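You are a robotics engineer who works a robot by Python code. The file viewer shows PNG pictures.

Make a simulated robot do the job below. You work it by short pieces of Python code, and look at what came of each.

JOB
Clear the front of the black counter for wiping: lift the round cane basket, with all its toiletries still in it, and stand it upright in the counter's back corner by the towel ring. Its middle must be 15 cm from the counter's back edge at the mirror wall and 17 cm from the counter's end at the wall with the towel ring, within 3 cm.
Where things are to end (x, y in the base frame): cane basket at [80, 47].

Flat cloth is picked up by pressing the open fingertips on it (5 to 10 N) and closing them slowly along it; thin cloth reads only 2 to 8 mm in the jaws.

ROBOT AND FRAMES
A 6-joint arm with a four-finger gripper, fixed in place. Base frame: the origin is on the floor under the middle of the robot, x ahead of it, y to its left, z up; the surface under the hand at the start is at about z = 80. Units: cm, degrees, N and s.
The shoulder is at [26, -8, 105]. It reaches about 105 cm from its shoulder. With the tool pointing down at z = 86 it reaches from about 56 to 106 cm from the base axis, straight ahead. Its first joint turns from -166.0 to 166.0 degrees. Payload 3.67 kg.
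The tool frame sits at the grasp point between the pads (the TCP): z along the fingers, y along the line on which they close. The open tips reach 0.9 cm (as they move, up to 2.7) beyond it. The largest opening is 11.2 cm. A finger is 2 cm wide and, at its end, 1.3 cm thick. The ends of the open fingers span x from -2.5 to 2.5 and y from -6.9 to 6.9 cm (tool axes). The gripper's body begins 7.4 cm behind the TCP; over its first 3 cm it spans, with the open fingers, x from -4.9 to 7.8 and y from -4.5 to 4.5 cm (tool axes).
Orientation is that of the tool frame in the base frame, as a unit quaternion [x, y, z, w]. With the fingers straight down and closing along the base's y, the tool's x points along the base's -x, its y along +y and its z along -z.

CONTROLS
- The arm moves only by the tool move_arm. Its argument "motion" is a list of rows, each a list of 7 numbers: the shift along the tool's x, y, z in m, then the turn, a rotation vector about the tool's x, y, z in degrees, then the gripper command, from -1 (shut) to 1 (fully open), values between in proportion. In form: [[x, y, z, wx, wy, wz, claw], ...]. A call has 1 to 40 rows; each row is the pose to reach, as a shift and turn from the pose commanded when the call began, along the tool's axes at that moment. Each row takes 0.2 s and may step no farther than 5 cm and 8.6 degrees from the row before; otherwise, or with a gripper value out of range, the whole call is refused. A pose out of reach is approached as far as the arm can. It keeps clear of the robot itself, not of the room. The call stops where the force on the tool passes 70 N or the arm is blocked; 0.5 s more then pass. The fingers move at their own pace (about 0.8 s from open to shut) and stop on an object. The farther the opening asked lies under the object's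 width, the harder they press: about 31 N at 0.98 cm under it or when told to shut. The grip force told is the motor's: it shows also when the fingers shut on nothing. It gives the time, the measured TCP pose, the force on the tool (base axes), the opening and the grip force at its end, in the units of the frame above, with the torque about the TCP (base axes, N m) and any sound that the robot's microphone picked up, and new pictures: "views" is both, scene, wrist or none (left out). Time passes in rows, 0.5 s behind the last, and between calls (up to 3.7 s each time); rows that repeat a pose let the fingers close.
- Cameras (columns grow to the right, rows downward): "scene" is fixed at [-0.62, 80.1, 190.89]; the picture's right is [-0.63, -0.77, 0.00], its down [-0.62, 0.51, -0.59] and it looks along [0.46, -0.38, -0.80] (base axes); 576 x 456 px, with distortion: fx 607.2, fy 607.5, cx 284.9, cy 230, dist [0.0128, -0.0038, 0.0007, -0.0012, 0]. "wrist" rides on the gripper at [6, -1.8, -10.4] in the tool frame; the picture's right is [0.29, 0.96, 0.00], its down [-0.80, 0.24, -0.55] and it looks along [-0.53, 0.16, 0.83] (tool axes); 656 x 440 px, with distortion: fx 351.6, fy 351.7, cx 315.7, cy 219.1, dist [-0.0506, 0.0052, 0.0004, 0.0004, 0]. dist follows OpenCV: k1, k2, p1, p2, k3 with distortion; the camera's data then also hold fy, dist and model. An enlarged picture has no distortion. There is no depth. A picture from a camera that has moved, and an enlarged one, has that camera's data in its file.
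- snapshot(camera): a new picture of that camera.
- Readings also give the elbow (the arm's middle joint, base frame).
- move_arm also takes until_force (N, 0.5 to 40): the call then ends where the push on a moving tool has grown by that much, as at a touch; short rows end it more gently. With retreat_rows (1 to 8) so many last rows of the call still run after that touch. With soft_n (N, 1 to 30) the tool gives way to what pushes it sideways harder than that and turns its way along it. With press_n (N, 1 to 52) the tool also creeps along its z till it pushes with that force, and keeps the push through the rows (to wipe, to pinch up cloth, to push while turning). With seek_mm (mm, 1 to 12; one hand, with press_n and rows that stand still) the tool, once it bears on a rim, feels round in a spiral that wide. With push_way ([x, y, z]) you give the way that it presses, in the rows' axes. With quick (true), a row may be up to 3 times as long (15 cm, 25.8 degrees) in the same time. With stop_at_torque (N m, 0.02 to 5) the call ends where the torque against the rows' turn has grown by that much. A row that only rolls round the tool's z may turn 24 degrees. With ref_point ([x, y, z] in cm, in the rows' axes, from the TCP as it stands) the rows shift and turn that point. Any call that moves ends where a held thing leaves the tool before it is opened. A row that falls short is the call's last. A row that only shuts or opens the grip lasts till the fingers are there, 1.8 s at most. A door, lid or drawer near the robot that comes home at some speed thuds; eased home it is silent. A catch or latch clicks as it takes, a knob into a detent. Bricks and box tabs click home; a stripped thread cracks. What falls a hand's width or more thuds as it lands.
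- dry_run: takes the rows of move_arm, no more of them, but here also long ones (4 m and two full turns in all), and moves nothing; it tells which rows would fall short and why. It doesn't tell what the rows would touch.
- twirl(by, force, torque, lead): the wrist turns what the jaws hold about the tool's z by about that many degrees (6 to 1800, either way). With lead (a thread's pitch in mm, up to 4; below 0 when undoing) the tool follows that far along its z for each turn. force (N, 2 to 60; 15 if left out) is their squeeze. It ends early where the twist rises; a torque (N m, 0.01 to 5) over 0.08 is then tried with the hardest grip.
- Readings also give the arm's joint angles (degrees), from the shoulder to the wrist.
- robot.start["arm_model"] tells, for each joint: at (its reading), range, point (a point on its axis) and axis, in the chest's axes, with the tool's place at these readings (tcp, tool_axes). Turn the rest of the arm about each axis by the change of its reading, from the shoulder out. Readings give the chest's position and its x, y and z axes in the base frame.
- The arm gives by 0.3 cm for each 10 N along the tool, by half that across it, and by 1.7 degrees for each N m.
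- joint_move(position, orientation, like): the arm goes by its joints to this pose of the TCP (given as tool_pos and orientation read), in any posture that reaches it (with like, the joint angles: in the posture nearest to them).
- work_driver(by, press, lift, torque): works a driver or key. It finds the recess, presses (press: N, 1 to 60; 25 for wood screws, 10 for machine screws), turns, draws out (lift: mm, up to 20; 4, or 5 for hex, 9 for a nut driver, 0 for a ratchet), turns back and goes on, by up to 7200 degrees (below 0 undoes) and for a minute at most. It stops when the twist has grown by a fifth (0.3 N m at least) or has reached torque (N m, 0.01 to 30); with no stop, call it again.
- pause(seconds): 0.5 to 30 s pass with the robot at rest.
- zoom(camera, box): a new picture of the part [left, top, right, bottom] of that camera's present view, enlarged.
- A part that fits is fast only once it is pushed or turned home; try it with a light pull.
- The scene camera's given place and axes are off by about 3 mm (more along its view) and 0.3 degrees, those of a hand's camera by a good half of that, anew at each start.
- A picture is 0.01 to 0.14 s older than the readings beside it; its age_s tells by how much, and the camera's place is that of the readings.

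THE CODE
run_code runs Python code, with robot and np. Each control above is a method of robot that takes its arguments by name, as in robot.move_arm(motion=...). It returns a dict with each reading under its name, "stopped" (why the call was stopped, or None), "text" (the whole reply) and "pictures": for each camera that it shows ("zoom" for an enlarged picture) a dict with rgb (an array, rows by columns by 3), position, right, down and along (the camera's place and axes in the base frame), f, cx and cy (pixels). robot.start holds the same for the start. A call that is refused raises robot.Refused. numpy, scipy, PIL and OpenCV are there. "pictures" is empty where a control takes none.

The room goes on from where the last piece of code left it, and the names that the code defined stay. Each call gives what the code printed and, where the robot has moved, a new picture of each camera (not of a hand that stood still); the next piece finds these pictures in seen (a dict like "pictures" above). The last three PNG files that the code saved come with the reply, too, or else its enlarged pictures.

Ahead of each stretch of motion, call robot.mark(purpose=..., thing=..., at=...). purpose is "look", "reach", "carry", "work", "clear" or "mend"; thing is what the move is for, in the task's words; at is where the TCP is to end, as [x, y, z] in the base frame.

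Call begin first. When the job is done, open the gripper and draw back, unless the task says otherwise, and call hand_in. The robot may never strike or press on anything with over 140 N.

Request:
begin()

```text
The code runs in /workdir/runs/start0.
clock: 0.0
tool_pos: [39.02, 37.66, 101.64]
orientation: [0.0, 1.0, -0.002, -0.001]
force: [0.6, 0.3, 0.3]
ft_torque: [0.01, 0.01, 0.01]
grip_width: 11.18
grasp_force: 0.0
joint angles: [-82.5, 14.7, 0.0, 112.6, 0.0, 52.9, 82.4]
elbow: [27.78, 6.47, 145.08]
chest position: [26.07, 0.03, 105.01]
chest axes: [[1.0, 0.0004, -0.0011], [-0.0004, 1.0, -0.0008], [0.0011, 0.0008, 1.0]]
at 0 s; pictures: scene, wrist
```

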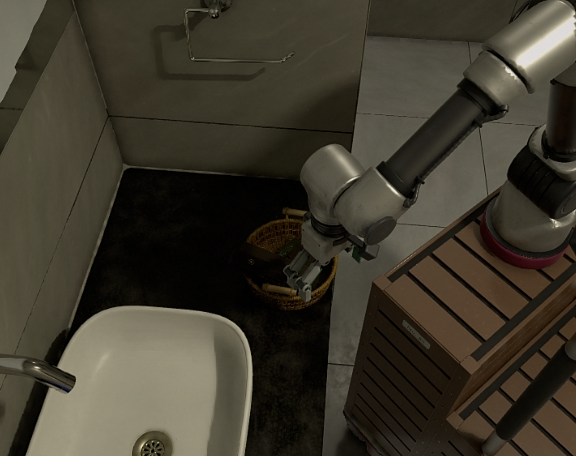

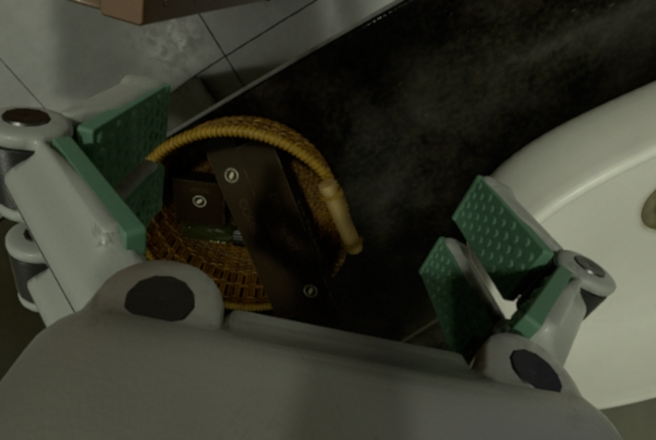

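```python
import numpy as np, cv2
from PIL import Image
s=robot.start
print({k:v for k,v in s.items() if k not in('pictures',)})
for k,p in s['pictures'].items():
    print(k,{a:b for a,b in p.items() if a!='rgb'})
def enh(rgb,g=0.55):
    return (255*(rgb/255.)**g).astype(np.uint8)
z1=robot.zoom(camera='scene',box=[225,190,365,320])
z2=robot.zoom(camera='wrist',box=[120,90,400,340])
for n,z in (('a',z1),('b',z2)):
    p=z['pictures']['zoom']; print({a:b for a,b in p.items() if a!='rgb'},p['rgb'].shape)
    Image.fromarray(enh(p['rgb'])).save(n+'.png')
Image.fromarray(enh(s['pictures']['scene']['rgb'])).resize((1152,912),Image.LANCZOS).save('c.png')
```

```text
{'stopped': None, 'text': 'clock: 0.0\ntool_pos: [39.02, 37.66, 101.64]\norientation: [0.0, 1.0, -0.002, -0.001]\nforce: [0.6, 0.3, 0.3]\nft_torque: [0.01, 0.01, 0.01]\ngrip_width: 11.18\ngrasp_force: 0.0\njoint angles: [-82.5, 14.7, 0.0, 112.6, 0.0, 52.9, 82.4]\nelbow: [27.78, 6.47, 145.08]\nchest position: [26.07, 0.03, 105.01]\nchest axes: [[1.0, 0.0004, -0.0011], [-0.0004, 1.0, -0.0008], [0.0011, 0.0008, 1.0]]', 'clock': 0.0, 'tool_pos': [39.02, 37.66, 101.64], 'orientation': [0.0, 1.0, -0.002, -0.001], 'force': [0.6, 0.3, 0.3], 'ft_torque': [0.01, 0.01, 0.01], 'grip_width': 11.18, 'grasp_force': 0.0, 'joint angles': [-82.5, 14.7, 0.0, 112.6, 0.0, 52.9, 82.4], 'elbow': [27.78, 6.47, 145.08], 'chest position': [26.07, 0.03, 105.01], 'chest axes': [[1.0, 0.0004, -0.0011], [-0.0004, 1.0, -0.0008], [0.0011, 0.0008, 1.0]], 'arm_model': {'at': [-82.51, 14.66, 0.0, 112.56, 0.04, 52.9, 82.43], 'range': [[-164.0, 164.0], [-84.0, 118.0], [0.0, 0.0], [2.0, 147.0], [-164.0, 164.0], [-115.0, 115.0], [-172.0, 172.0]], 'point': [[-0.1, -8.07, -14.9], [-0.12, -8.08, 0.1], [0.29, -4.9, 12.41], [1.74, 6.37, 40.12], [3.31, 18.27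, 36.04], [12.82, 37.57, 20.6], [12.82, 37.56, 13.6]], 'axis': [[0.0011, 0.0008, -1.0], [-0.9915, 0.1303, -0.001], [0.0, 0.0, 0.0], [-0.9915, 0.1303, -0.001], [0.1044, 0.79, -0.6041], [-0.9914, 0.1307, -0.0005], [0.0003, -0.0013, -1.0]], 'slides': [False, False, False, False, False, False, False], 'tcp': [12.82, 37.54, -3.05], 'tool_axes': [[-1.0, -0.0011, -0.0003], [-0.0011, 1.0, -0.0013], [0.0003, -0.0013, -1.0]]}}
scene {'position': array([ -0.62,  80.1 , 190.89]), 'right': array([-0.634 , -0.7733,  0.    ]), 'down': array([-0.622 ,  0.5099, -0.5942]), 'along': array([ 0.4595, -0.3767, -0.8043]), 'f': 607.2, 'cx': 284.9, 'cy': 230.0, 'fy': 607.5, 'dist': array([ 0.0128, -0.0038,  0.0007, -0.0012,  0.    ]), 'model': 'radial', 'age_s': 0.064}
wrist {'position': array([ 33.  ,  35.85, 112.06]), 'right': array([-0.2896,  0.9572, -0.0025]), 'down': array([0.7986, 0.243 , 0.5507]), 'along': array([ 0.5277,  0.1575, -0.8348]), 'f': 351.6, 'cx': 315.7, 'cy': 219.1, 'fy': 351.7, 'dist': array([-0.0506,  0.0052,  0.0004,  0.0004,  0.    ]), 'model': 'radial', 'age_s': 0.043}
{'position': array([ -0.62,  80.1 , 190.89]), 'right': array([-0.634 , -0.7733,  0.    ]), 'down': array([-0.622 ,  0.5099, -0.5942]), 'along': array([ 0.4595, -0.3767, -0.8043]), 'f': 2124.2, 'cx': 252.5, 'cy': 139.7, 'age_s': 0.064} (454, 576, 3)
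{'position': array([ 33.  ,  35.85, 112.06]), 'right': array([-0.2896,  0.9572, -0.0025]), 'down': array([0.7986, 0.243 , 0.5507]), 'along': array([ 0.5277,  0.1575, -0.8348]), 'f': 610.0, 'cx': 428.0, 'cy': 229.3, 'age_s': 0.043} (444, 656, 3)
at 0 s; pictures: a.png, b.png, c.png
```

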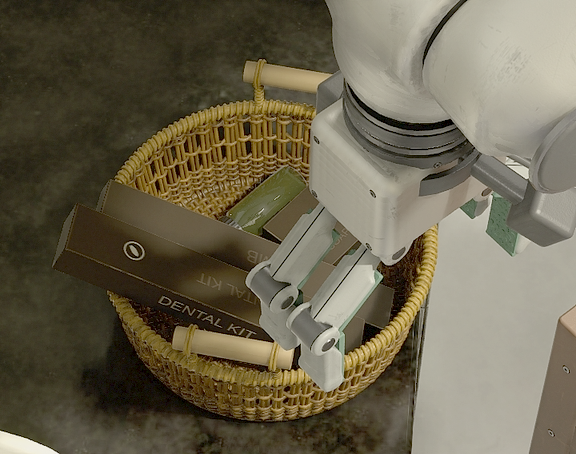

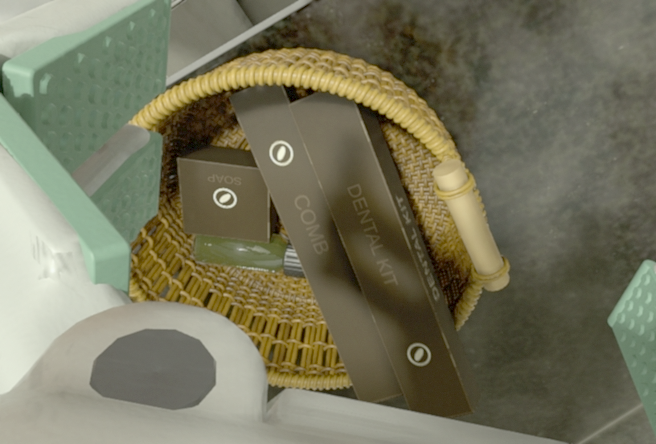

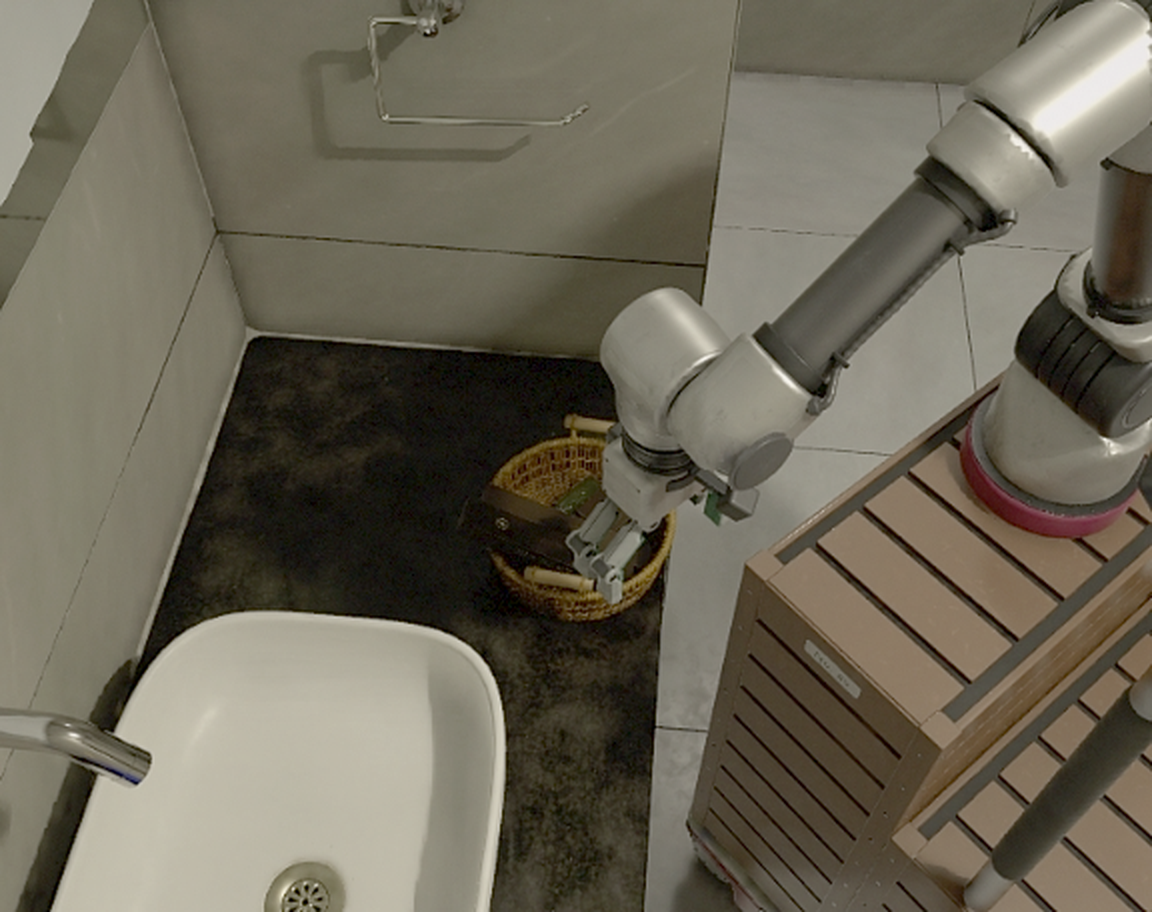

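```python
A=z1['pictures']['zoom'];B=z2['pictures']['zoom'];S=s['pictures']['scene'];W=s['pictures']['wrist']
def ray(p,u,v):
    if 'dist' in p:
        K=np.array([[p['f'],0,p['cx']],[0,p.get('fy',p['f']),p['cy']],[0,0,1]])
        x,y=cv2.undistortPoints(np.array([[[u,v]]],float),K,np.array(p['dist']))[0,0]
    else: x,y=(u-p['cx'])/p['f'],(v-p['cy'])/p['f']
    d=x*p['right']+y*p['down']+p['along']; return np.array(p['position']),d/np.linalg.norm(d)
def onz(p,u,v,z):
    o,d=ray(p,u,v); return o+d*(z-o[2])/d[2]
def tri(*obs):
    M=np.zeros((3,3));b=np.zeros(3);rs=[ray(*o) for o in obs]
    for o,d in rs:
        P=np.eye(3)-np.outer(d,d);M+=P;b+=P@o
    x=np.linalg.solve(M,b)
    return x.round(2),[round(float(np.linalg.norm(np.cross(x-o,d))),2) for o,d in rs]
def proj(p,X):
    X=np.atleast_2d(X)-p['position'];c=np.c_[X@p['right'],X@p['down'],X@p['along']]
    K=np.array([[p['f'],0,p['cx']],[0,p.get('fy',p['f']),p['cy']],[0,0,1]])
    return cv2.projectPoints(c,np.zeros(3),np.zeros(3),K,np.array(p.get('dist',np.zeros(5)),float))[0][:,0]
print('logo',tri((A,134,250),(B,418,354)))
print('handle far end',tri((A,175,338),(B,496,284)))
print('handle ring',tri((A,190,339),(B,491,272)))
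print('dental corner',tri((A,76,203),(B,410,411)))
for n,(u,v) in dict(corner=(125,168),wall_end=(300,180.5),back=(75,320),front1=(332,300),front2=(324,450)).items(): print(n,onz(S,u,v,80))
z3=robot.zoom(camera='scene',box=[235,200,345,315]);C=z3['pictures']['zoom']
Image.fromarray(enh(C['rgb'])).resize((1152,C['rgb'].shape[0]*2),Image.LANCZOS).save('a.png')
Image.fromarray(enh(B['rgb'])).resize((1312,888),Image.LANCZOS).save('b.png')
Image.fromarray(enh(W['rgb'])).resize((1312,880),Image.LANCZOS).save('c.png')
```

```text
logo (array([56.39, 42.25, 87.85]), [0.06, 0.06])
handle far end (array([49.84, 44.34, 88.73]), [0.0, 0.0])
handle ring (array([49.14, 43.8 , 88.88]), [0.03, 0.03])
dental corner (array([61.  , 43.02, 88.  ]), [0.18, 0.18])
corner [102.19704938  46.48850436  80.        ]
wall_end [71.91263452 15.91821582 80.        ]
back [72.24195395 75.75357782 80.        ]
front1 [42.41115431 32.07744869 80.        ]
front2 [20.48206229 53.73405247 80.        ]
at 0 s; pictures: a.png, b.png, c.png
```

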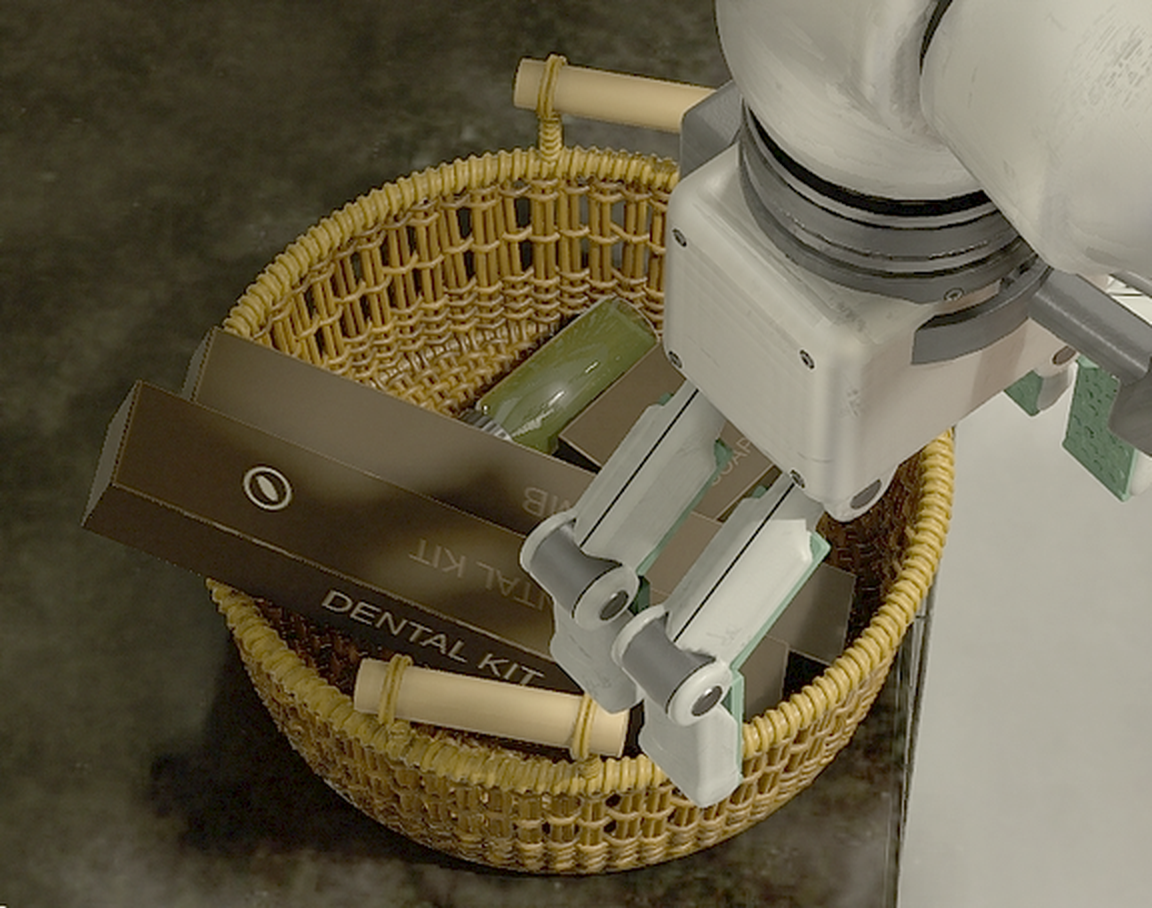

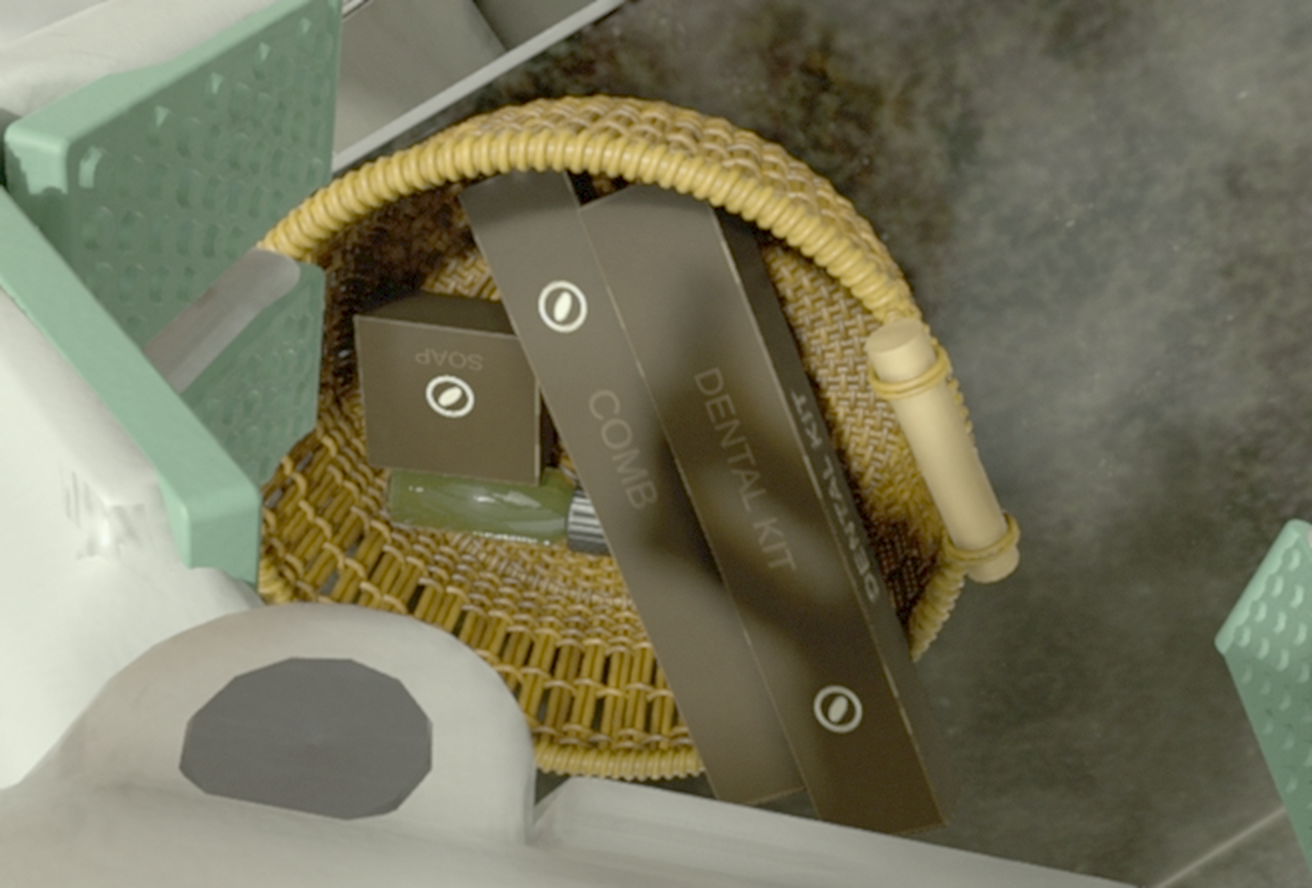

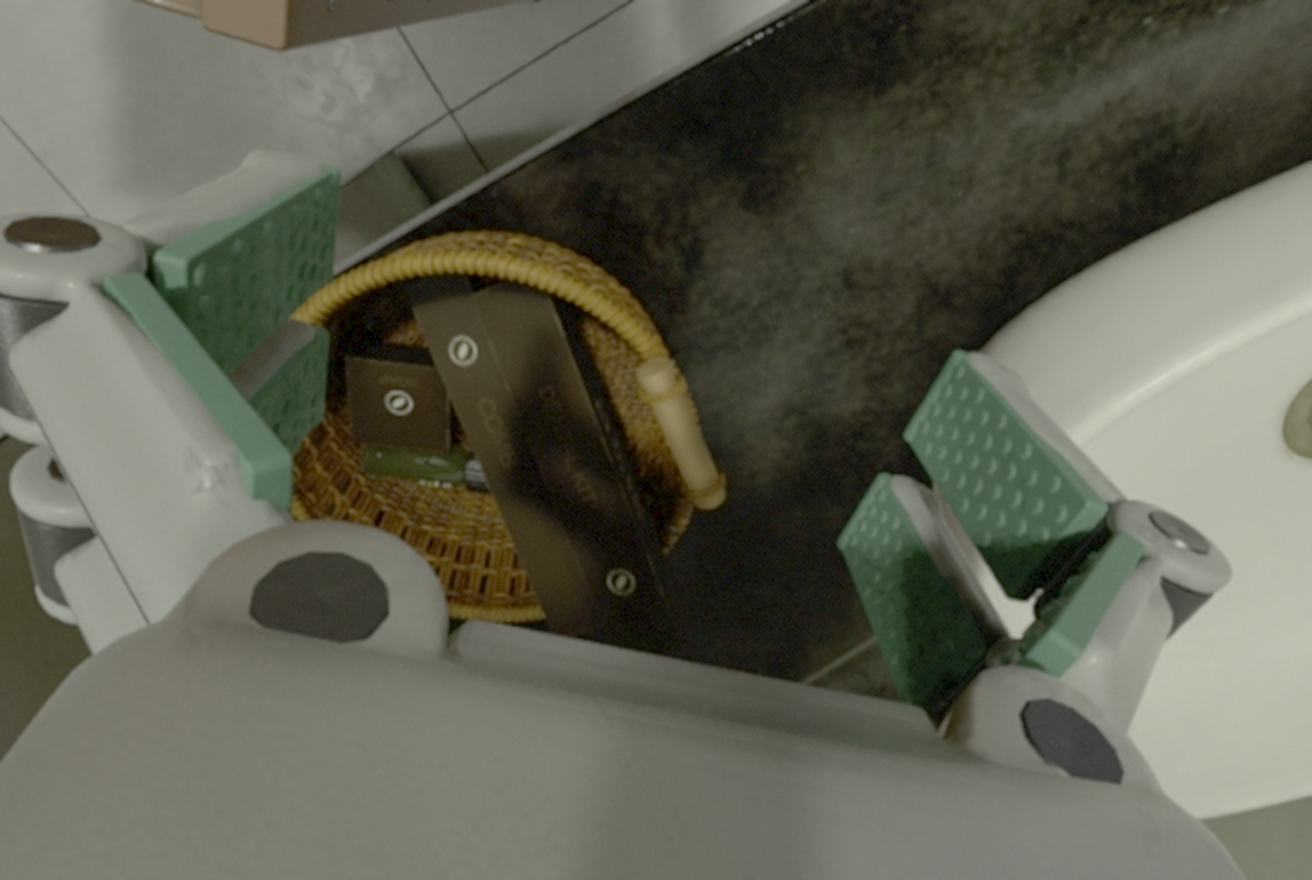

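```python
from scipy.optimize import least_squares
pc=np.array([(237,322),(280,275),(330,236),(400,198),(480,170),(560,162),(640,172),(940,460),(930,530),(900,605),(850,675),(780,725),(650,775),(560,778),(470,765),(350,730),(280,675),(225,600)])/2-.25
pb=np.array([(280,240),(340,200),(420,168),(500,152),(580,150),(660,165),(740,195),(820,240),(885,300),(930,625),(945,590),(560,760),(620,763),(690,760)])/2-.25
def res(q):
    return [np.linalg.norm(onz(P,u,v,q[2])[:2]-q[:2])-q[3] for P,pts in((C,pc),(B,pb)) for u,v in pts]
r=least_squares(res,[52,35,87,10]);print(r.x,np.round(r.fun,2))
c0=r.x
print('h1 near end',tri((C,625/2,733/2),(B,895/2,338/2)))
print('h1 far end',tri((C,362/2,686/2),(B,993/2,565/2)))
print('h2 end',onz(C,522/2,83/2,88.6),onz(C,690/2,108/2,88.6))
print('soap corner',tri((C,558/2,433/2),(B,540/2,484/2)))
print('bottle end',tri((C,632/2,320/2),(B,392/2,497/2)))
print('comb top corner',tri((C,217/2,328/2),(B,722/2,808/2)))
print('dental top corner',tri((C,112/2,484/2),(B,945/2,824/2)))
for n,(u,v) in dict(s1=(357,316),s2=(370,467),s3=(540,484)).items(): print(n,onz(B,u/2,v/2,82.7))
print('comb low corner',tri((C,856/2,573/2),(B,461/2,194/2)))
cor=onz(S,125,168,80);e1=onz(S,300,180.5,80)-cor;e2=onz(S,75,320,80)-cor;e1/=np.linalg.norm(e1);e2/=np.linalg.norm(e2)
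print(cor,e1,e2,cor+15*e1+17*e2)
z4=robot.zoom(camera='scene',box=[60,0,360,240]);D=z4['pictures']['zoom']
Image.fromarray(enh(D['rgb'])).resize((D['rgb'].shape[1]*2,D['rgb'].shape[0]*2),Image.LANCZOS).save('a.png')
```

```text
[53.47068729 34.63222947 85.39420516  9.86559385] [ 0.11 -0.   -0.07 -0.08  0.03  0.02 -0.12 -0.06 -0.17 -0.19 -0.09 -0.15
 -0.08 -0.2  -0.24  0.11  0.08  0.06  0.26  0.15  0.08  0.09  0.12  0.08
  0.04  0.08  0.06  0.14  0.05  0.04 -0.08 -0.06]
h1 near end (array([44.59, 40.16, 88.72]), [0.04, 0.04])
h1 far end (array([49.76, 44.33, 88.74]), [0.02, 0.02])
h2 end [62.06790025 29.17132823 88.6       ] [58.52342818 26.20500956 88.6       ]
soap corner (array([56.33, 32.59, 81.23]), [0.11, 0.11])
bottle end (array([58.29, 28.28, 80.87]), [0.03, 0.03])
comb top corner (array([61.25, 40.21, 87.83]), [0.02, 0.02])
dental top corner (array([57.97, 45.88, 89.65]), [0.03, 0.03])
s1 [51.0710024  27.27181552 82.7       ]
s2 [55.94162523 27.99233056 82.7       ]
s3 [55.10288303 32.80327445 82.7       ]
comb low corner (array([47.74, 29.15, 81.05]), [0.15, 0.15])
[102.19704938  46.48850436  80.        ] [-0.70377728 -0.71042068  0.        ] [-0.7152973   0.69882027  0.        ] [79.4803361  47.71213884 80.        ]
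at 0 s; pictures: a.png
```

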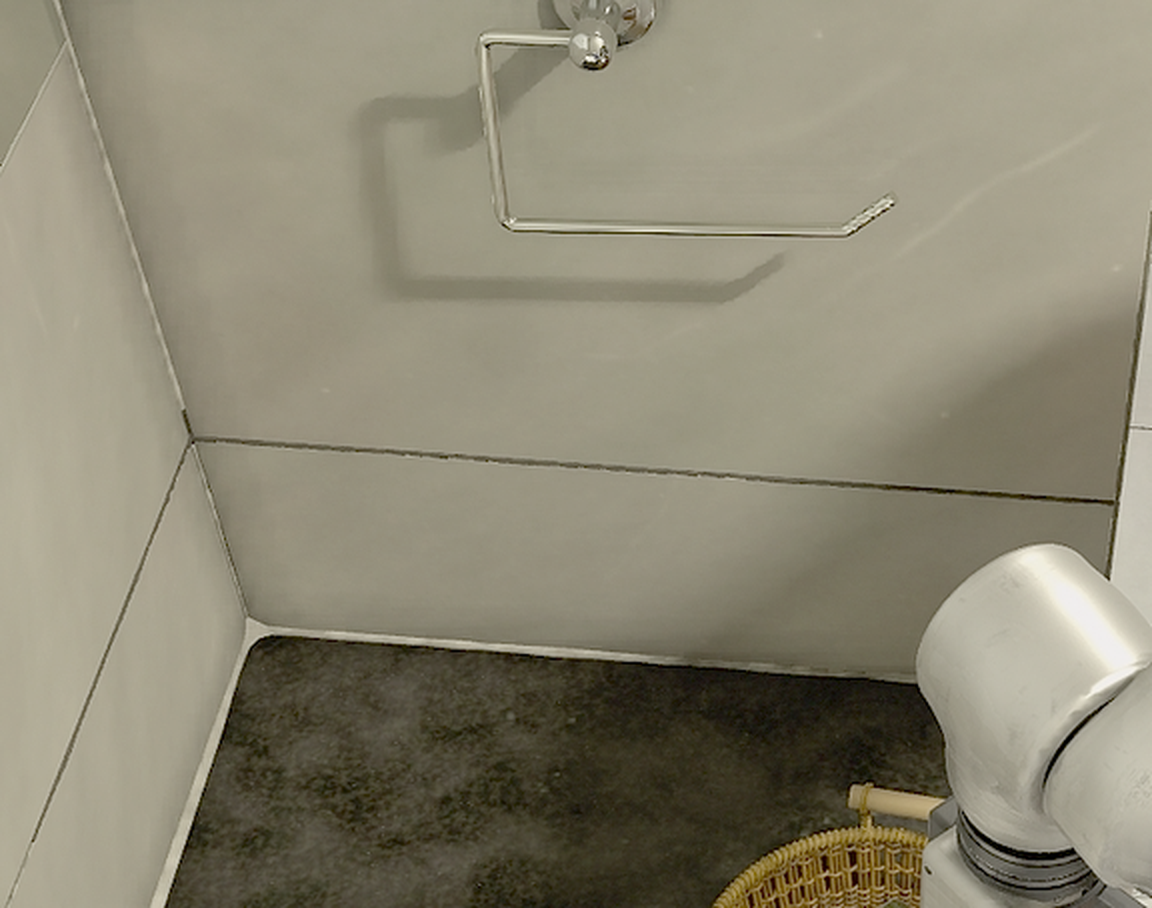

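```python
for z in (77,78,78.5,79,80):
    a=[onz(C,u/2,v/2,z) for u,v in((935,590),(900,900))]; a2=[onz(C,u/2,v/2,z) for u,v in((918,640),(886,900))]
    b=[onz(B,u/2,v/2,z) for u,v in((620,3),(335,175))]; b2=[onz(B,u/2,v/2,z) for u,v in((595,0),(335,155))]
    n=np.array([.7071,.7071,0])
    print(z,[np.round([p@n for p in q],2) for q in(a,a2,b,b2)])
for z in (78,78.5,79,80):
    cor=onz(D,250/2,628/2,z);e1=onz(D,900/2,678/2,z)-cor;e2=onz(D,160/2,900/2,z)-cor;e1/=np.linalg.norm(e1);e2/=np.linalg.norm(e2)
    print(z,cor,e1,e2,cor+15*e1+17*e2)
cor=onz(D,250/2,628/2,78.7)
for off in (4,6):
  for u,v in ((505,225),(845,232),(892,198),(590,48)):
    o,d=ray(D,u/2,v/2);t=(off-(o-cor)@e2)/(d@e2);p=o+t*d;print(off,p.round(1),round((p-cor)@e1,1))
z5=robot.zoom(camera='scene',box=[280,270,370,340]);E=z5['pictures']['zoom']
Image.fromarray(enh(E['rgb'])).resize((E['rgb'].shape[1]*2,E['rgb'].shape[0]*2),Image.LANCZOS).save('a.png')
z6=robot.zoom(camera='wrist',box=[150,0,430,180]);F=z6['pictures']['zoom']
Image.fromarray(enh(F['rgb'])).resize((F['rgb'].shape[1]*2,F['rgb'].shape[0]*2),Image.LANCZOS).save('b.png')
```

```text
77 [array([52.15, 52.6 ]), array([52.54, 52.98]), array([52.67, 52.76]), array([52.28, 52.28])]
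78 [array([52.19, 52.63]), array([52.57, 53.  ]), array([52.55, 52.64]), array([52.17, 52.18])]
78.5 [array([52.21, 52.65]), array([52.59, 53.02]), array([52.5 , 52.58]), array([52.12, 52.13])]
79 [array([52.22, 52.67]), array([52.61, 53.03]), array([52.44, 52.52]), array([52.07, 52.08])]
80 [array([52.26, 52.7 ]), array([52.64, 53.06]), array([52.33, 52.41]), array([51.97, 51.97])]
78 [104.80999005  45.68589034  78.        ] [-0.70925236 -0.70495467  0.        ] [-7.14545323e-01  6.99589152e-01 -6.39224589e-16] [82.02393413 47.00458587 78.        ]
78.5 [104.34303111  45.83831353  78.5       ] [-0.70925236 -0.70495467  0.        ] [-7.14545323e-01  6.99589152e-01 -6.42068368e-16] [81.55697519 47.15700907 78.5       ]
79 [103.87607217  45.99073673  79.        ] [-7.09252362e-01 -7.04954670e-01 -3.32355475e-16] [-7.14545323e-01  6.99589152e-01  6.44937562e-16] [81.09001625 47.30943227 79.        ]
80 [102.94215428  46.29558313  80.        ] [-7.09252362e-01 -7.04954670e-01 -3.35352638e-16] [-7.14545323e-01  6.99589152e-01 -6.50753574e-16] [80.15609836 47.61427866 80.        ]
4 [ 85.7  32.8 115.6] 22.3
4 [ 73.5  20.3 116.4] 39.8
4 [ 71.8  18.6 118.6] 42.2
4 [ 81.9  28.9 126.2] 27.7
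6 [ 83.9  33.8 117.2] 22.9
6 [ 71.9  21.5 118. ] 40.1
6 [ 70.3  19.9 120.1] 42.4
6 [ 80.2  30.  127.6] 28.2
at 0 s; pictures: a.png, b.png
```

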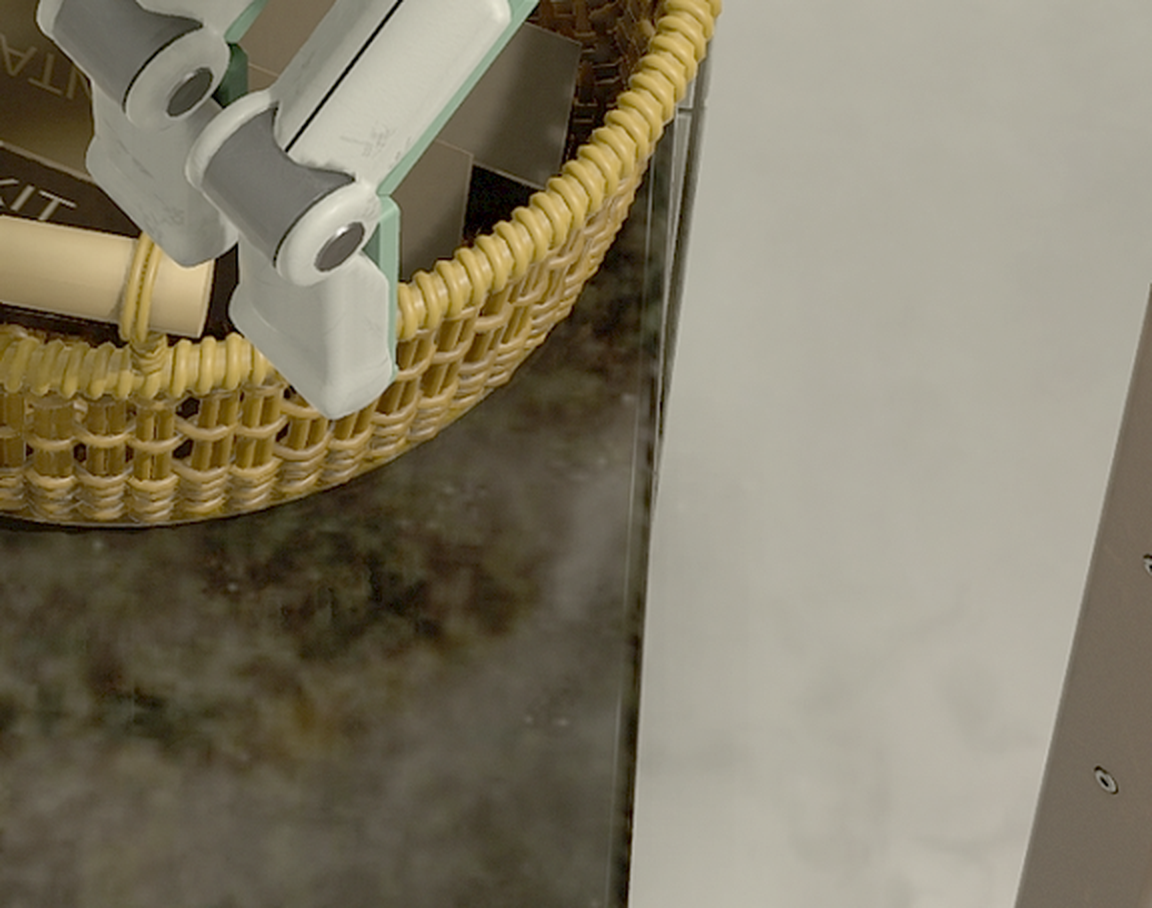

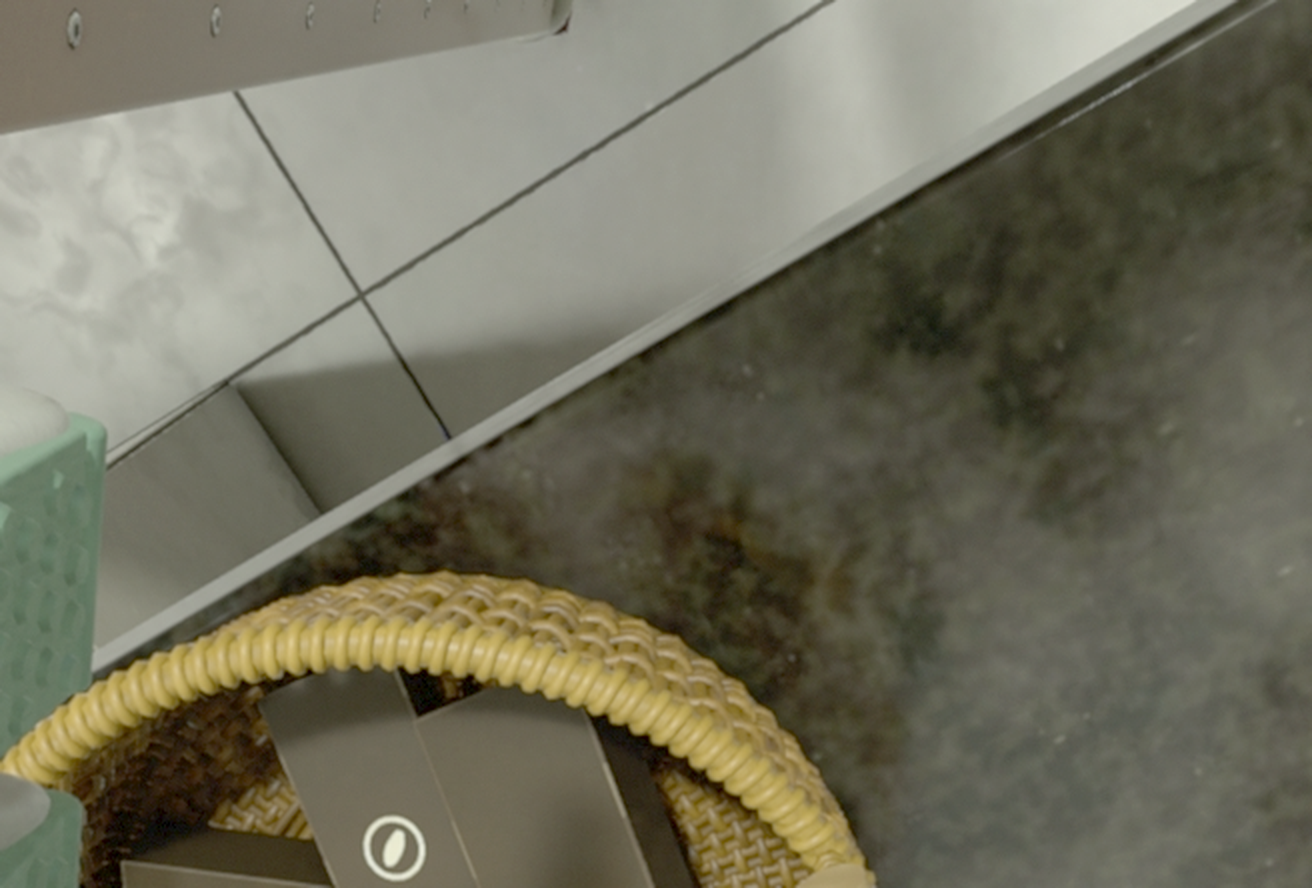

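```python
from scipy.ndimage import gaussian_filter
def rect(p,z,x0,x1,y0,y1,st=0.05):
    X,Y=np.meshgrid(np.arange(x0,x1,st),np.arange(y1,y0,-st))
    uv=proj(p,np.c_[X.ravel(),Y.ravel(),np.full(X.size,z)]).reshape(*X.shape,2).astype(np.float32)
    return cv2.remap(p['rgb'],uv[...,0],uv[...,1],cv2.INTER_LINEAR)
G=robot.zoom(camera='scene',box=[230,300,350,400])['pictures']['zoom']
H=robot.zoom(camera='wrist',box=[280,10,560,200])['pictures']['zoom']
for z in np.arange(77,81.1,.25):
    a=rect(G,z,34,43,45,52,.08).astype(float).mean(2);b=rect(H,z,34,43,45,52,.08).astype(float).mean(2)
    f=lambda i:gaussian_filter(i,1.2)-gaussian_filter(i,8)
    a,b=f(a),f(b);print(z,round((a*b).sum()/np.sqrt((a*a).sum()*(b*b).sum()),3))
Image.fromarray(enh(np.hstack([rect(G,78.5,28,52,38,60),rect(H,78.5,28,52,38,60)]),.45)).save('a.png')
```

```text
77.0 -0.012
77.25 -0.004
77.5 0.004
77.75 0.027
78.0 0.06
78.25 0.119
78.5 0.217
78.75 0.372
79.0 0.509
79.25 0.481
79.5 0.311
79.75 0.166
80.0 0.093
80.25 0.049
80.5 0.034
80.75 0.073
81.0 0.125
at 0 s; pictures: a.png
```

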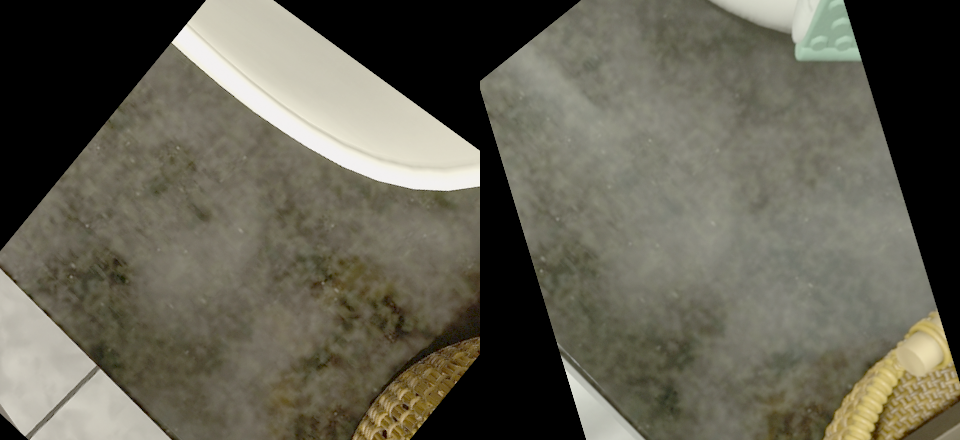

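```python
ctr=c0[:2]
def ring(obs):
    r=least_squares(lambda q:[np.linalg.norm(onz(P,u/2-.25,v/2-.25,q[0])[:2]-ctr)-q[1] for P,u,v in obs],[83,9.5]);return r.x.round(2),r.fun.round(2)
print('rim',ring([(C,560,162),(C,560,778),(B,620,763)]))
print('row2',ring([(C,555,238),(C,550,818),(B,600,690)]))
print('row3',ring([(C,555,280),(C,550,845),(B,590,640)]))
print('bottom',ring([(C,545,322),(C,560,870),(B,560,585)]))
for z in (79.1,79.6,80.1,81):
    print(z,[round(np.linalg.norm(onz(P,u/2,v/2,z)[:2]-ctr),2) for P,u,v in((C,560,873),(C,400,845),(C,760,825),(B,600,96),(B,760,140),(B,850,205))])
# pad corners
for u,v in ((958,350),(905,435),(1020,595),(1105,515)):
    o,d=ray(W,u/2,v/2);p=o+d*(37.66+5.59-o[1])/d[1];print((p-np.array(s['tool_pos'])).round(2))
for n,(u,v,z) in dict(s1=(357,316,81.3),s2=(370,467,81.3),s3=(540,484,81.3),d1=(710,205,82.5),d2=(581,208,82.2)).items():
    p=onz(B,u/2,v/2,z);q=p[:2]-ctr;print(n,p.round(1),np.hypot(*q).round(1),np.degrees(np.arctan2(q[1],q[0])).round())
im=np.hstack([rect(C,85.4,40,68,21,49),rect(B,85.4,40,68,21,49)])
Image.fromarray(enh(im)).save('a.png')
```

```text
rim (array([85.49,  9.74]), array([ 0.07, -0.01, -0.06]))
row2 (array([82.72,  9.3 ]), array([-0.06,  0.01,  0.05]))
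row3 (array([80.84,  9.06]), array([ 0.1 , -0.01, -0.09]))
bottom (array([78.98,  8.77]), array([ 0.27, -0.03, -0.24]))
79.1 [np.float64(8.92), np.float64(9.22), np.float64(9.04), np.float64(9.25), np.float64(9.14), np.float64(9.2)]
79.6 [np.float64(9.19), np.float64(9.46), np.float64(9.26), np.float64(9.4), np.float64(9.31), np.float64(9.33)]
80.1 [np.float64(9.47), np.float64(9.7), np.float64(9.49), np.float64(9.55), np.float64(9.48), np.float64(9.47)]
81 [np.float64(9.97), np.float64(10.14), np.float64(9.9), np.float64(9.83), np.float64(9.79), np.float64(9.73)]
[-2.29  5.59 -1.21]
[-0.3   5.59 -1.25]
[-0.64  5.59  3.41]
[-2.36  5.59  3.62]
s1 [51.9 26.9 81.3] 7.9 -101.0
s2 [57.  27.6 81.3] 7.9 -63.0
s3 [56.2 32.7 81.3] 3.3 -36.0
d1 [45.3 35.6 82.5] 8.2 173.0
d2 [46.5 32.4 82.2] 7.3 -162.0
at 0 s; pictures: a.png
```

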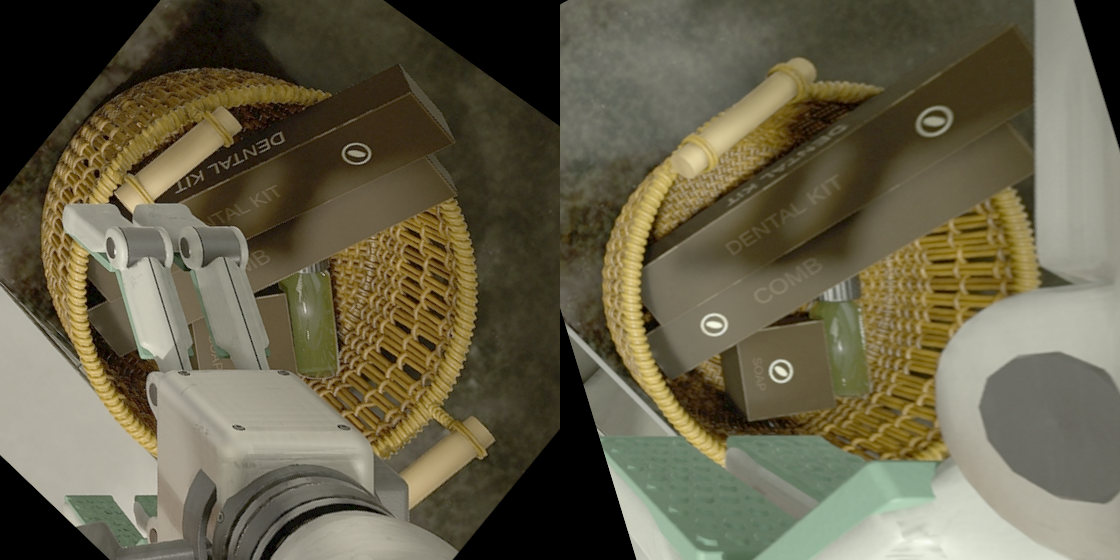

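```python
from scipy.spatial.transform import Rotation as Rot, Slerp
def frame(az,tilt):
    a,t=np.radians(az),np.radians(tilt);out=np.array([np.cos(a),np.sin(a),0]);up=np.array([0,0,1.])
    z=-up*np.cos(t)-out*np.sin(t); y=-out*np.cos(t)+up*np.sin(t)
    return Rot.from_matrix(np.c_[np.cross(y,z),y,z])
claw=lambda w:float(np.clip(2*w/11.2-1,-1,1))
cmd=[np.array(s['tool_pos']),Rot.from_quat(s['orientation'])]
def rows(path):
    return [[*map(float,cmd[1].inv().apply(p-cmd[0])/100),*map(float,(cmd[1].inv()*R).as_rotvec(degrees=True)),c] for p,R,c in path]
def go(path,**k):
    r=robot.move_arm(motion=rows(path),**k)
    if r['stopped']: cmd[:]=[np.array(r['tool_pos']),Rot.from_quat(r['orientation'])]
    else: cmd[:]=[np.array(path[-1][0]),path[-1][1]]
    print(r['stopped']);print(r['text']);return r
ease=lambda t:t*t*(3-2*t)
def bez(P,t):
    P=[np.array(p,float) for p in P]
    while len(P)>1:P=[a*(1-t)+b*t for a,b in zip(P,P[1:])]
    return P[0]
def curve(P,R1,c_0,c_1,n):
    sl=Slerp([0,1],Rot.concatenate([cmd[1],R1]))
    return [(bez([cmd[0],*P],ease(i/n)),sl(ease(i/n)),c_0+(c_1-c_0)*ease(i/n)) for i in range(1,n+1)]
az=-103;Rg=frame(az,10)
out=np.array([np.cos(np.radians(az)),np.sin(np.radians(az)),0])
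pg=np.r_[ctr,85.0]+9.62*out
pre=pg-6*Rg.apply([0,0,1])
Rz=Rot.from_euler('z',-23,degrees=True)
pp=np.array([80.3,47.1,85.0])+9.62*Rz.apply(out)
print(pg,pre,pp)
print(robot.dry_run(motion=rows([(pre,Rg,0),(pg,Rg,0),(pg+[0,0,4],Rg,0),(pp+[0,0,4],Rz*Rg,0),(pp,Rz*Rg,0)]))['text'])
robot.mark(purpose='reach',thing='cane basket',at=pg.round(1).tolist())
r=go(curve([pre-5*Rg.apply([0,0,1]),pre],Rg,1,claw(3.6),11))
```

```text
[51.30665814 25.25878945 85.        ] [51.0722841  24.24360393 90.90884652] [74.64550587 39.31725651 85.        ]
every row is in reach
None
clock: 3.5
tool_pos: [51.11, 24.19, 91.16]
orientation: [0.111, 0.99, 0.088, 0.011]
force: [-0.1, 0.1, -1.4]
ft_torque: [0.01, 0.0, 0.0]
grip_width: 3.52
grasp_force: 0.0
joint angles: [-60.3, 14.1, 0.0, 134.9, 7.4, 21.3, 66.4]
elbow: [33.22, 4.5, 144.96]
joints allow a turn about the tool's z of: [100.0, -240.0]
chest position: [26.08, -0.02, 105.01]
chest axes: [[1.0, 0.0, -0.0012], [0.0, 1.0, -0.0004], [0.0012, 0.0004, 1.0]]
at 4 s; pictures: scene, wrist
```

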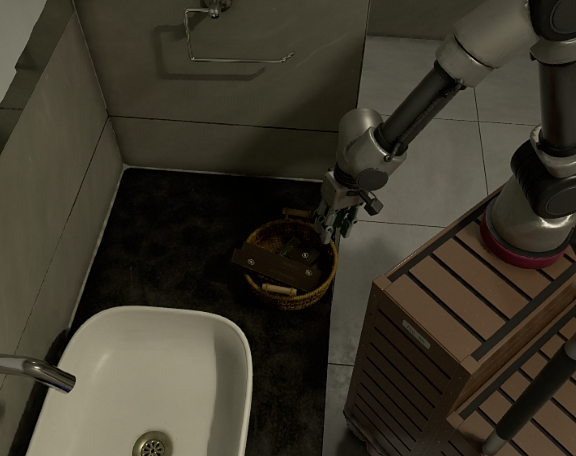

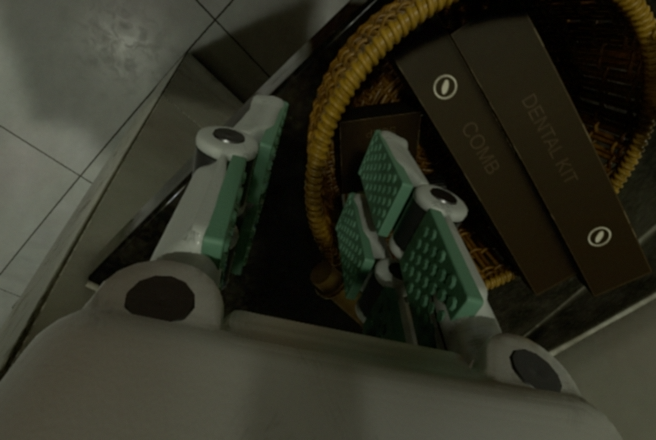

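```python
def show(p,name,pts=(),k=2,g=.5):
    im=np.array(Image.fromarray(enh(p['rgb'],g)).resize((p['rgb'].shape[1]*k,p['rgb'].shape[0]*k),Image.LANCZOS))
    for X,col in pts:
        for u,v in proj(p,np.array(X,float)): cv2.circle(im,(int((u+.5)*k),int((v+.5)*k)),3,col,-1)
    Image.fromarray(im).save(name)
th=np.radians(np.arange(0,360,6))
circ=lambda c,z=c0[2]:np.c_[c[0]+c0[3]*np.cos(th),c[1]+c0[3]*np.sin(th),np.full(len(th),z)]
tips=np.array([pg+Rg.apply([x,y,2.6]) for x in(-2.5,2.5) for y in(-3.1,-1.8,1.8,3.1)])
C1=robot.zoom(camera='scene',box=[220,190,370,320])['pictures']['zoom'];W1=seen['wrist']
show(C1,'a.png',[(circ(ctr),(255,0,0)),(tips,(0,255,255))])
show(W1,'b.png',[(circ(ctr),(255,0,0)),(tips,(0,255,255))])
```

```text
at 4 s; pictures: a.png, b.png
```

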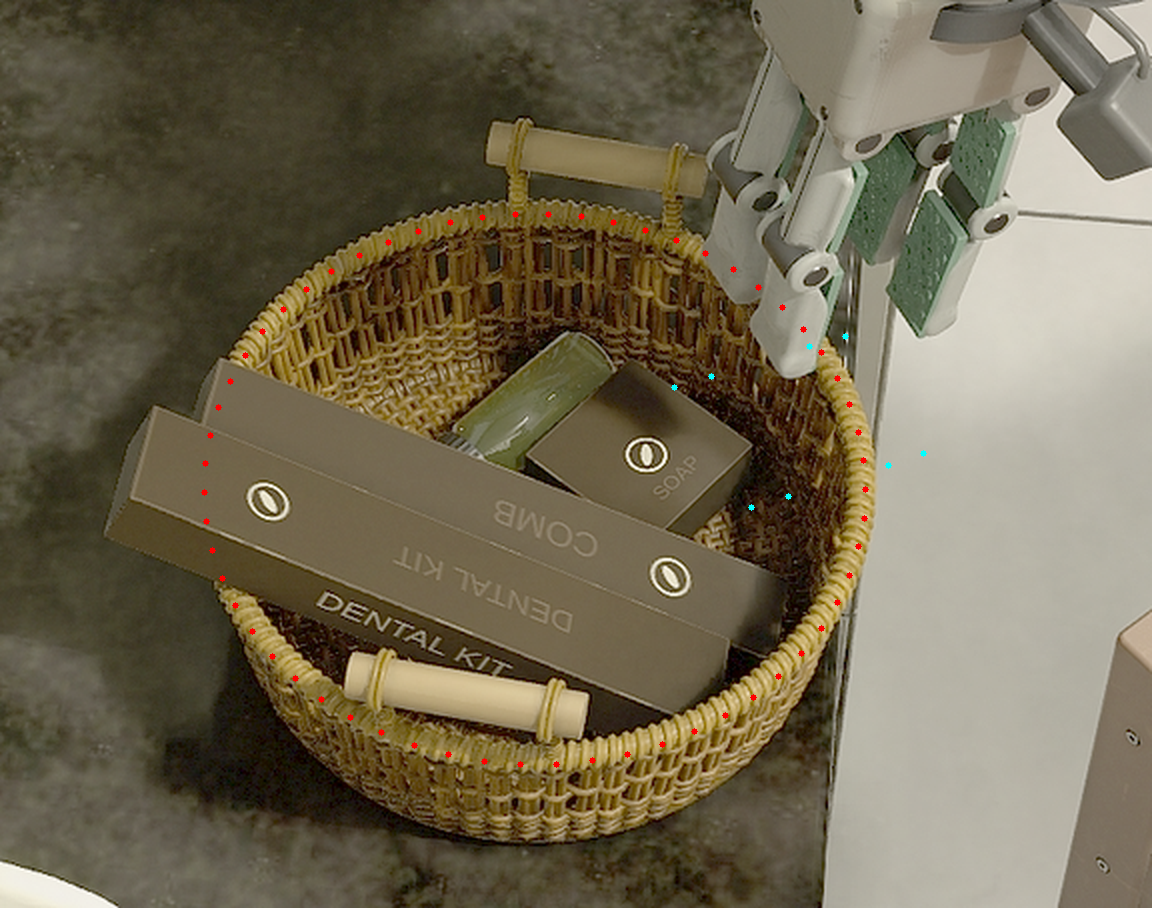

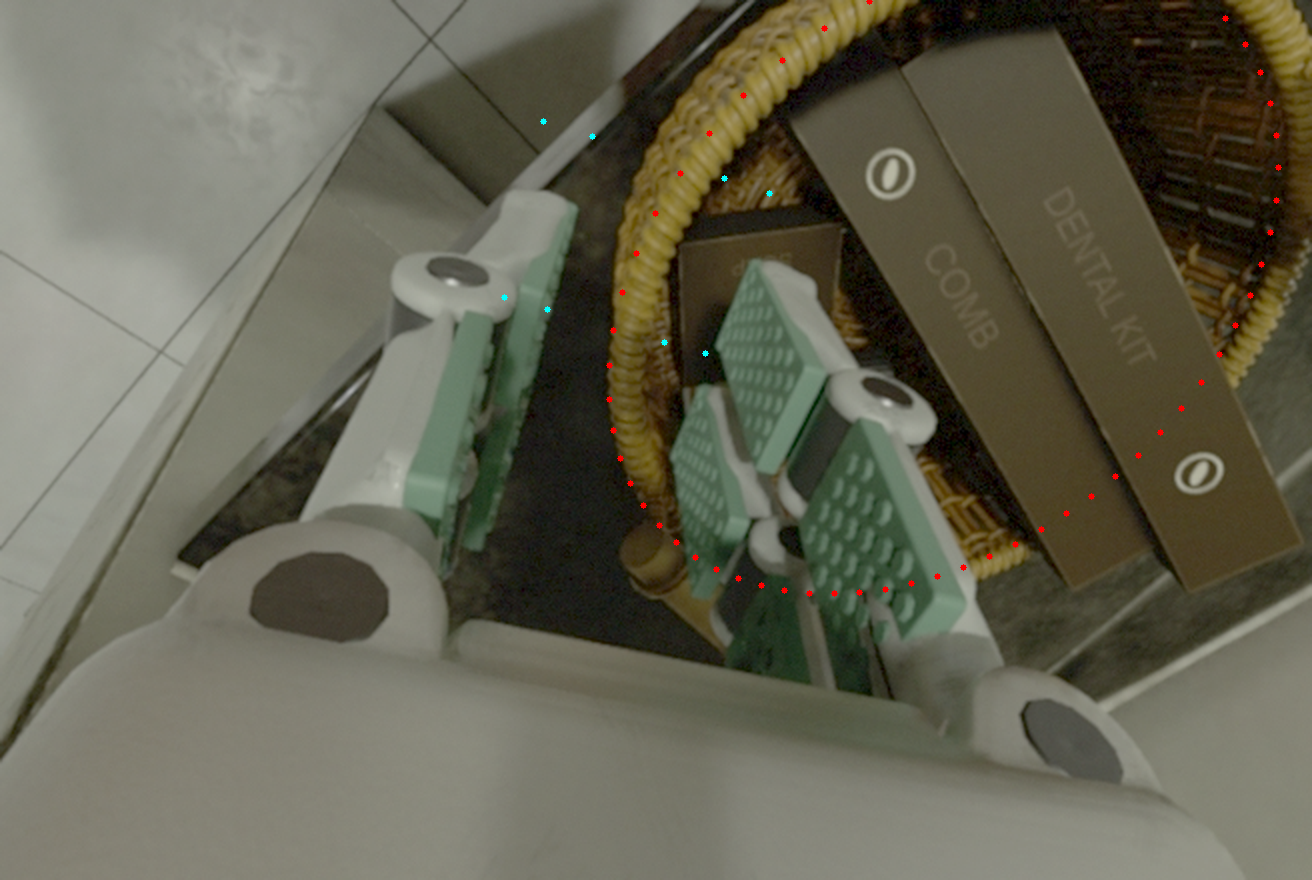

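```python
h=lambda P,u,v:(P,u/2-.25,v/2-.25)
print('comb logo',tri(h(C1,670,577),h(W1,890,174)),tri(h(C1,670,577),h(B,563,306)),tri(h(W1,890,174),h(B,563,306)))
print('dental logo',tri(h(C1,268,501),h(W1,1199,473)),tri(h(C1,268,501),h(B,838,709)),tri(h(W1,1199,473),h(B,838,709)))
print('soap corner',tri(h(C1,751,444),h(W1,678,243)),tri(h(C1,751,444),h(B,357,316)))
print('h2 end',tri(h(C1,708,176),h(W1,648,550)))
Rn=Rot.from_quat(r['orientation']);pn=np.array(r['tool_pos'])
for u,v,y in ((757,260,1.76),(715,345,1.76),(760,470,1.76),(815,370,1.76),(577,205,-1.76)):
    o,d=ray(W1,u/2,v/2);o=Rn.inv().apply(o-pn);d=Rn.inv().apply(d);print((o+d*(y-o[1])/d[1]).round(2))
pw=[(880,5),(800,52),(740,110),(690,180),(655,250),(632,330),(628,400),(645,475),(1270,20),(1305,75),(1285,290),(1245,360),(1000,560)]
for z in (85.4,85.8):
  print(z,[round(float(np.linalg.norm(onz(W1,u/2,v/2,z)[:2]-ctr)),2) for u,v in pw])
print({a:b for a,b in W1.items() if a!='rgb'}, (Rg.inv()*Rn).as_rotvec(degrees=True))
```

```text
comb logo (array([49.21, 32.73, 82.89]), [0.14, 0.14]) (array([49.67, 32.38, 81.99]), [0.1, 0.1]) (array([48.98, 32.55, 83.08]), [0.03, 0.03])
dental logo (array([56.03, 42.45, 88.32]), [0.13, 0.13]) (array([56.37, 42.29, 87.89]), [0.06, 0.06]) (array([55.74, 42.15, 88.46]), [0.0, 0.0])
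soap corner (array([51.68, 27.21, 81.95]), [0.2, 0.2]) (array([52.54, 26.54, 80.45]), [0.09, 0.09])
h2 end (array([56.52, 25.31, 89.22]), [0.08, 0.08])
[2.5  1.76 2.58]
[0.36 1.76 3.11]
[ 0.83  1.76 -1.97]
[ 2.67  1.76 -2.13]
[ 1.98 -1.76  4.47]
85.4 [9.68, 9.74, 9.67, 9.55, 9.45, 9.37, 9.34, 9.37, 10.54, 10.82, 11.19, 11.15, 10.42]
85.8 [9.8, 9.88, 9.82, 9.7, 9.59, 9.48, 9.4, 9.33, 10.32, 10.51, 10.64, 10.53, 9.78]
{'position': array([ 44.27,  22.03, 101.01]), 'right': array([-0.0724,  0.9832,  0.1678]), 'down': array([ 0.8066, -0.0412,  0.5897]), 'along': array([ 0.5867,  0.178 , -0.79  ]), 'f': 351.6, 'cx': 315.7, 'cy': 219.1, 'fy': 351.7, 'dist': array([-0.0506,  0.0052,  0.0004,  0.0004,  0.    ]), 'model': 'radial', 'age_s': 0.043} [-0.17385743 -0.09259735 -0.21336549]
at 4 s; pictures: none, as the robot has not moved
```

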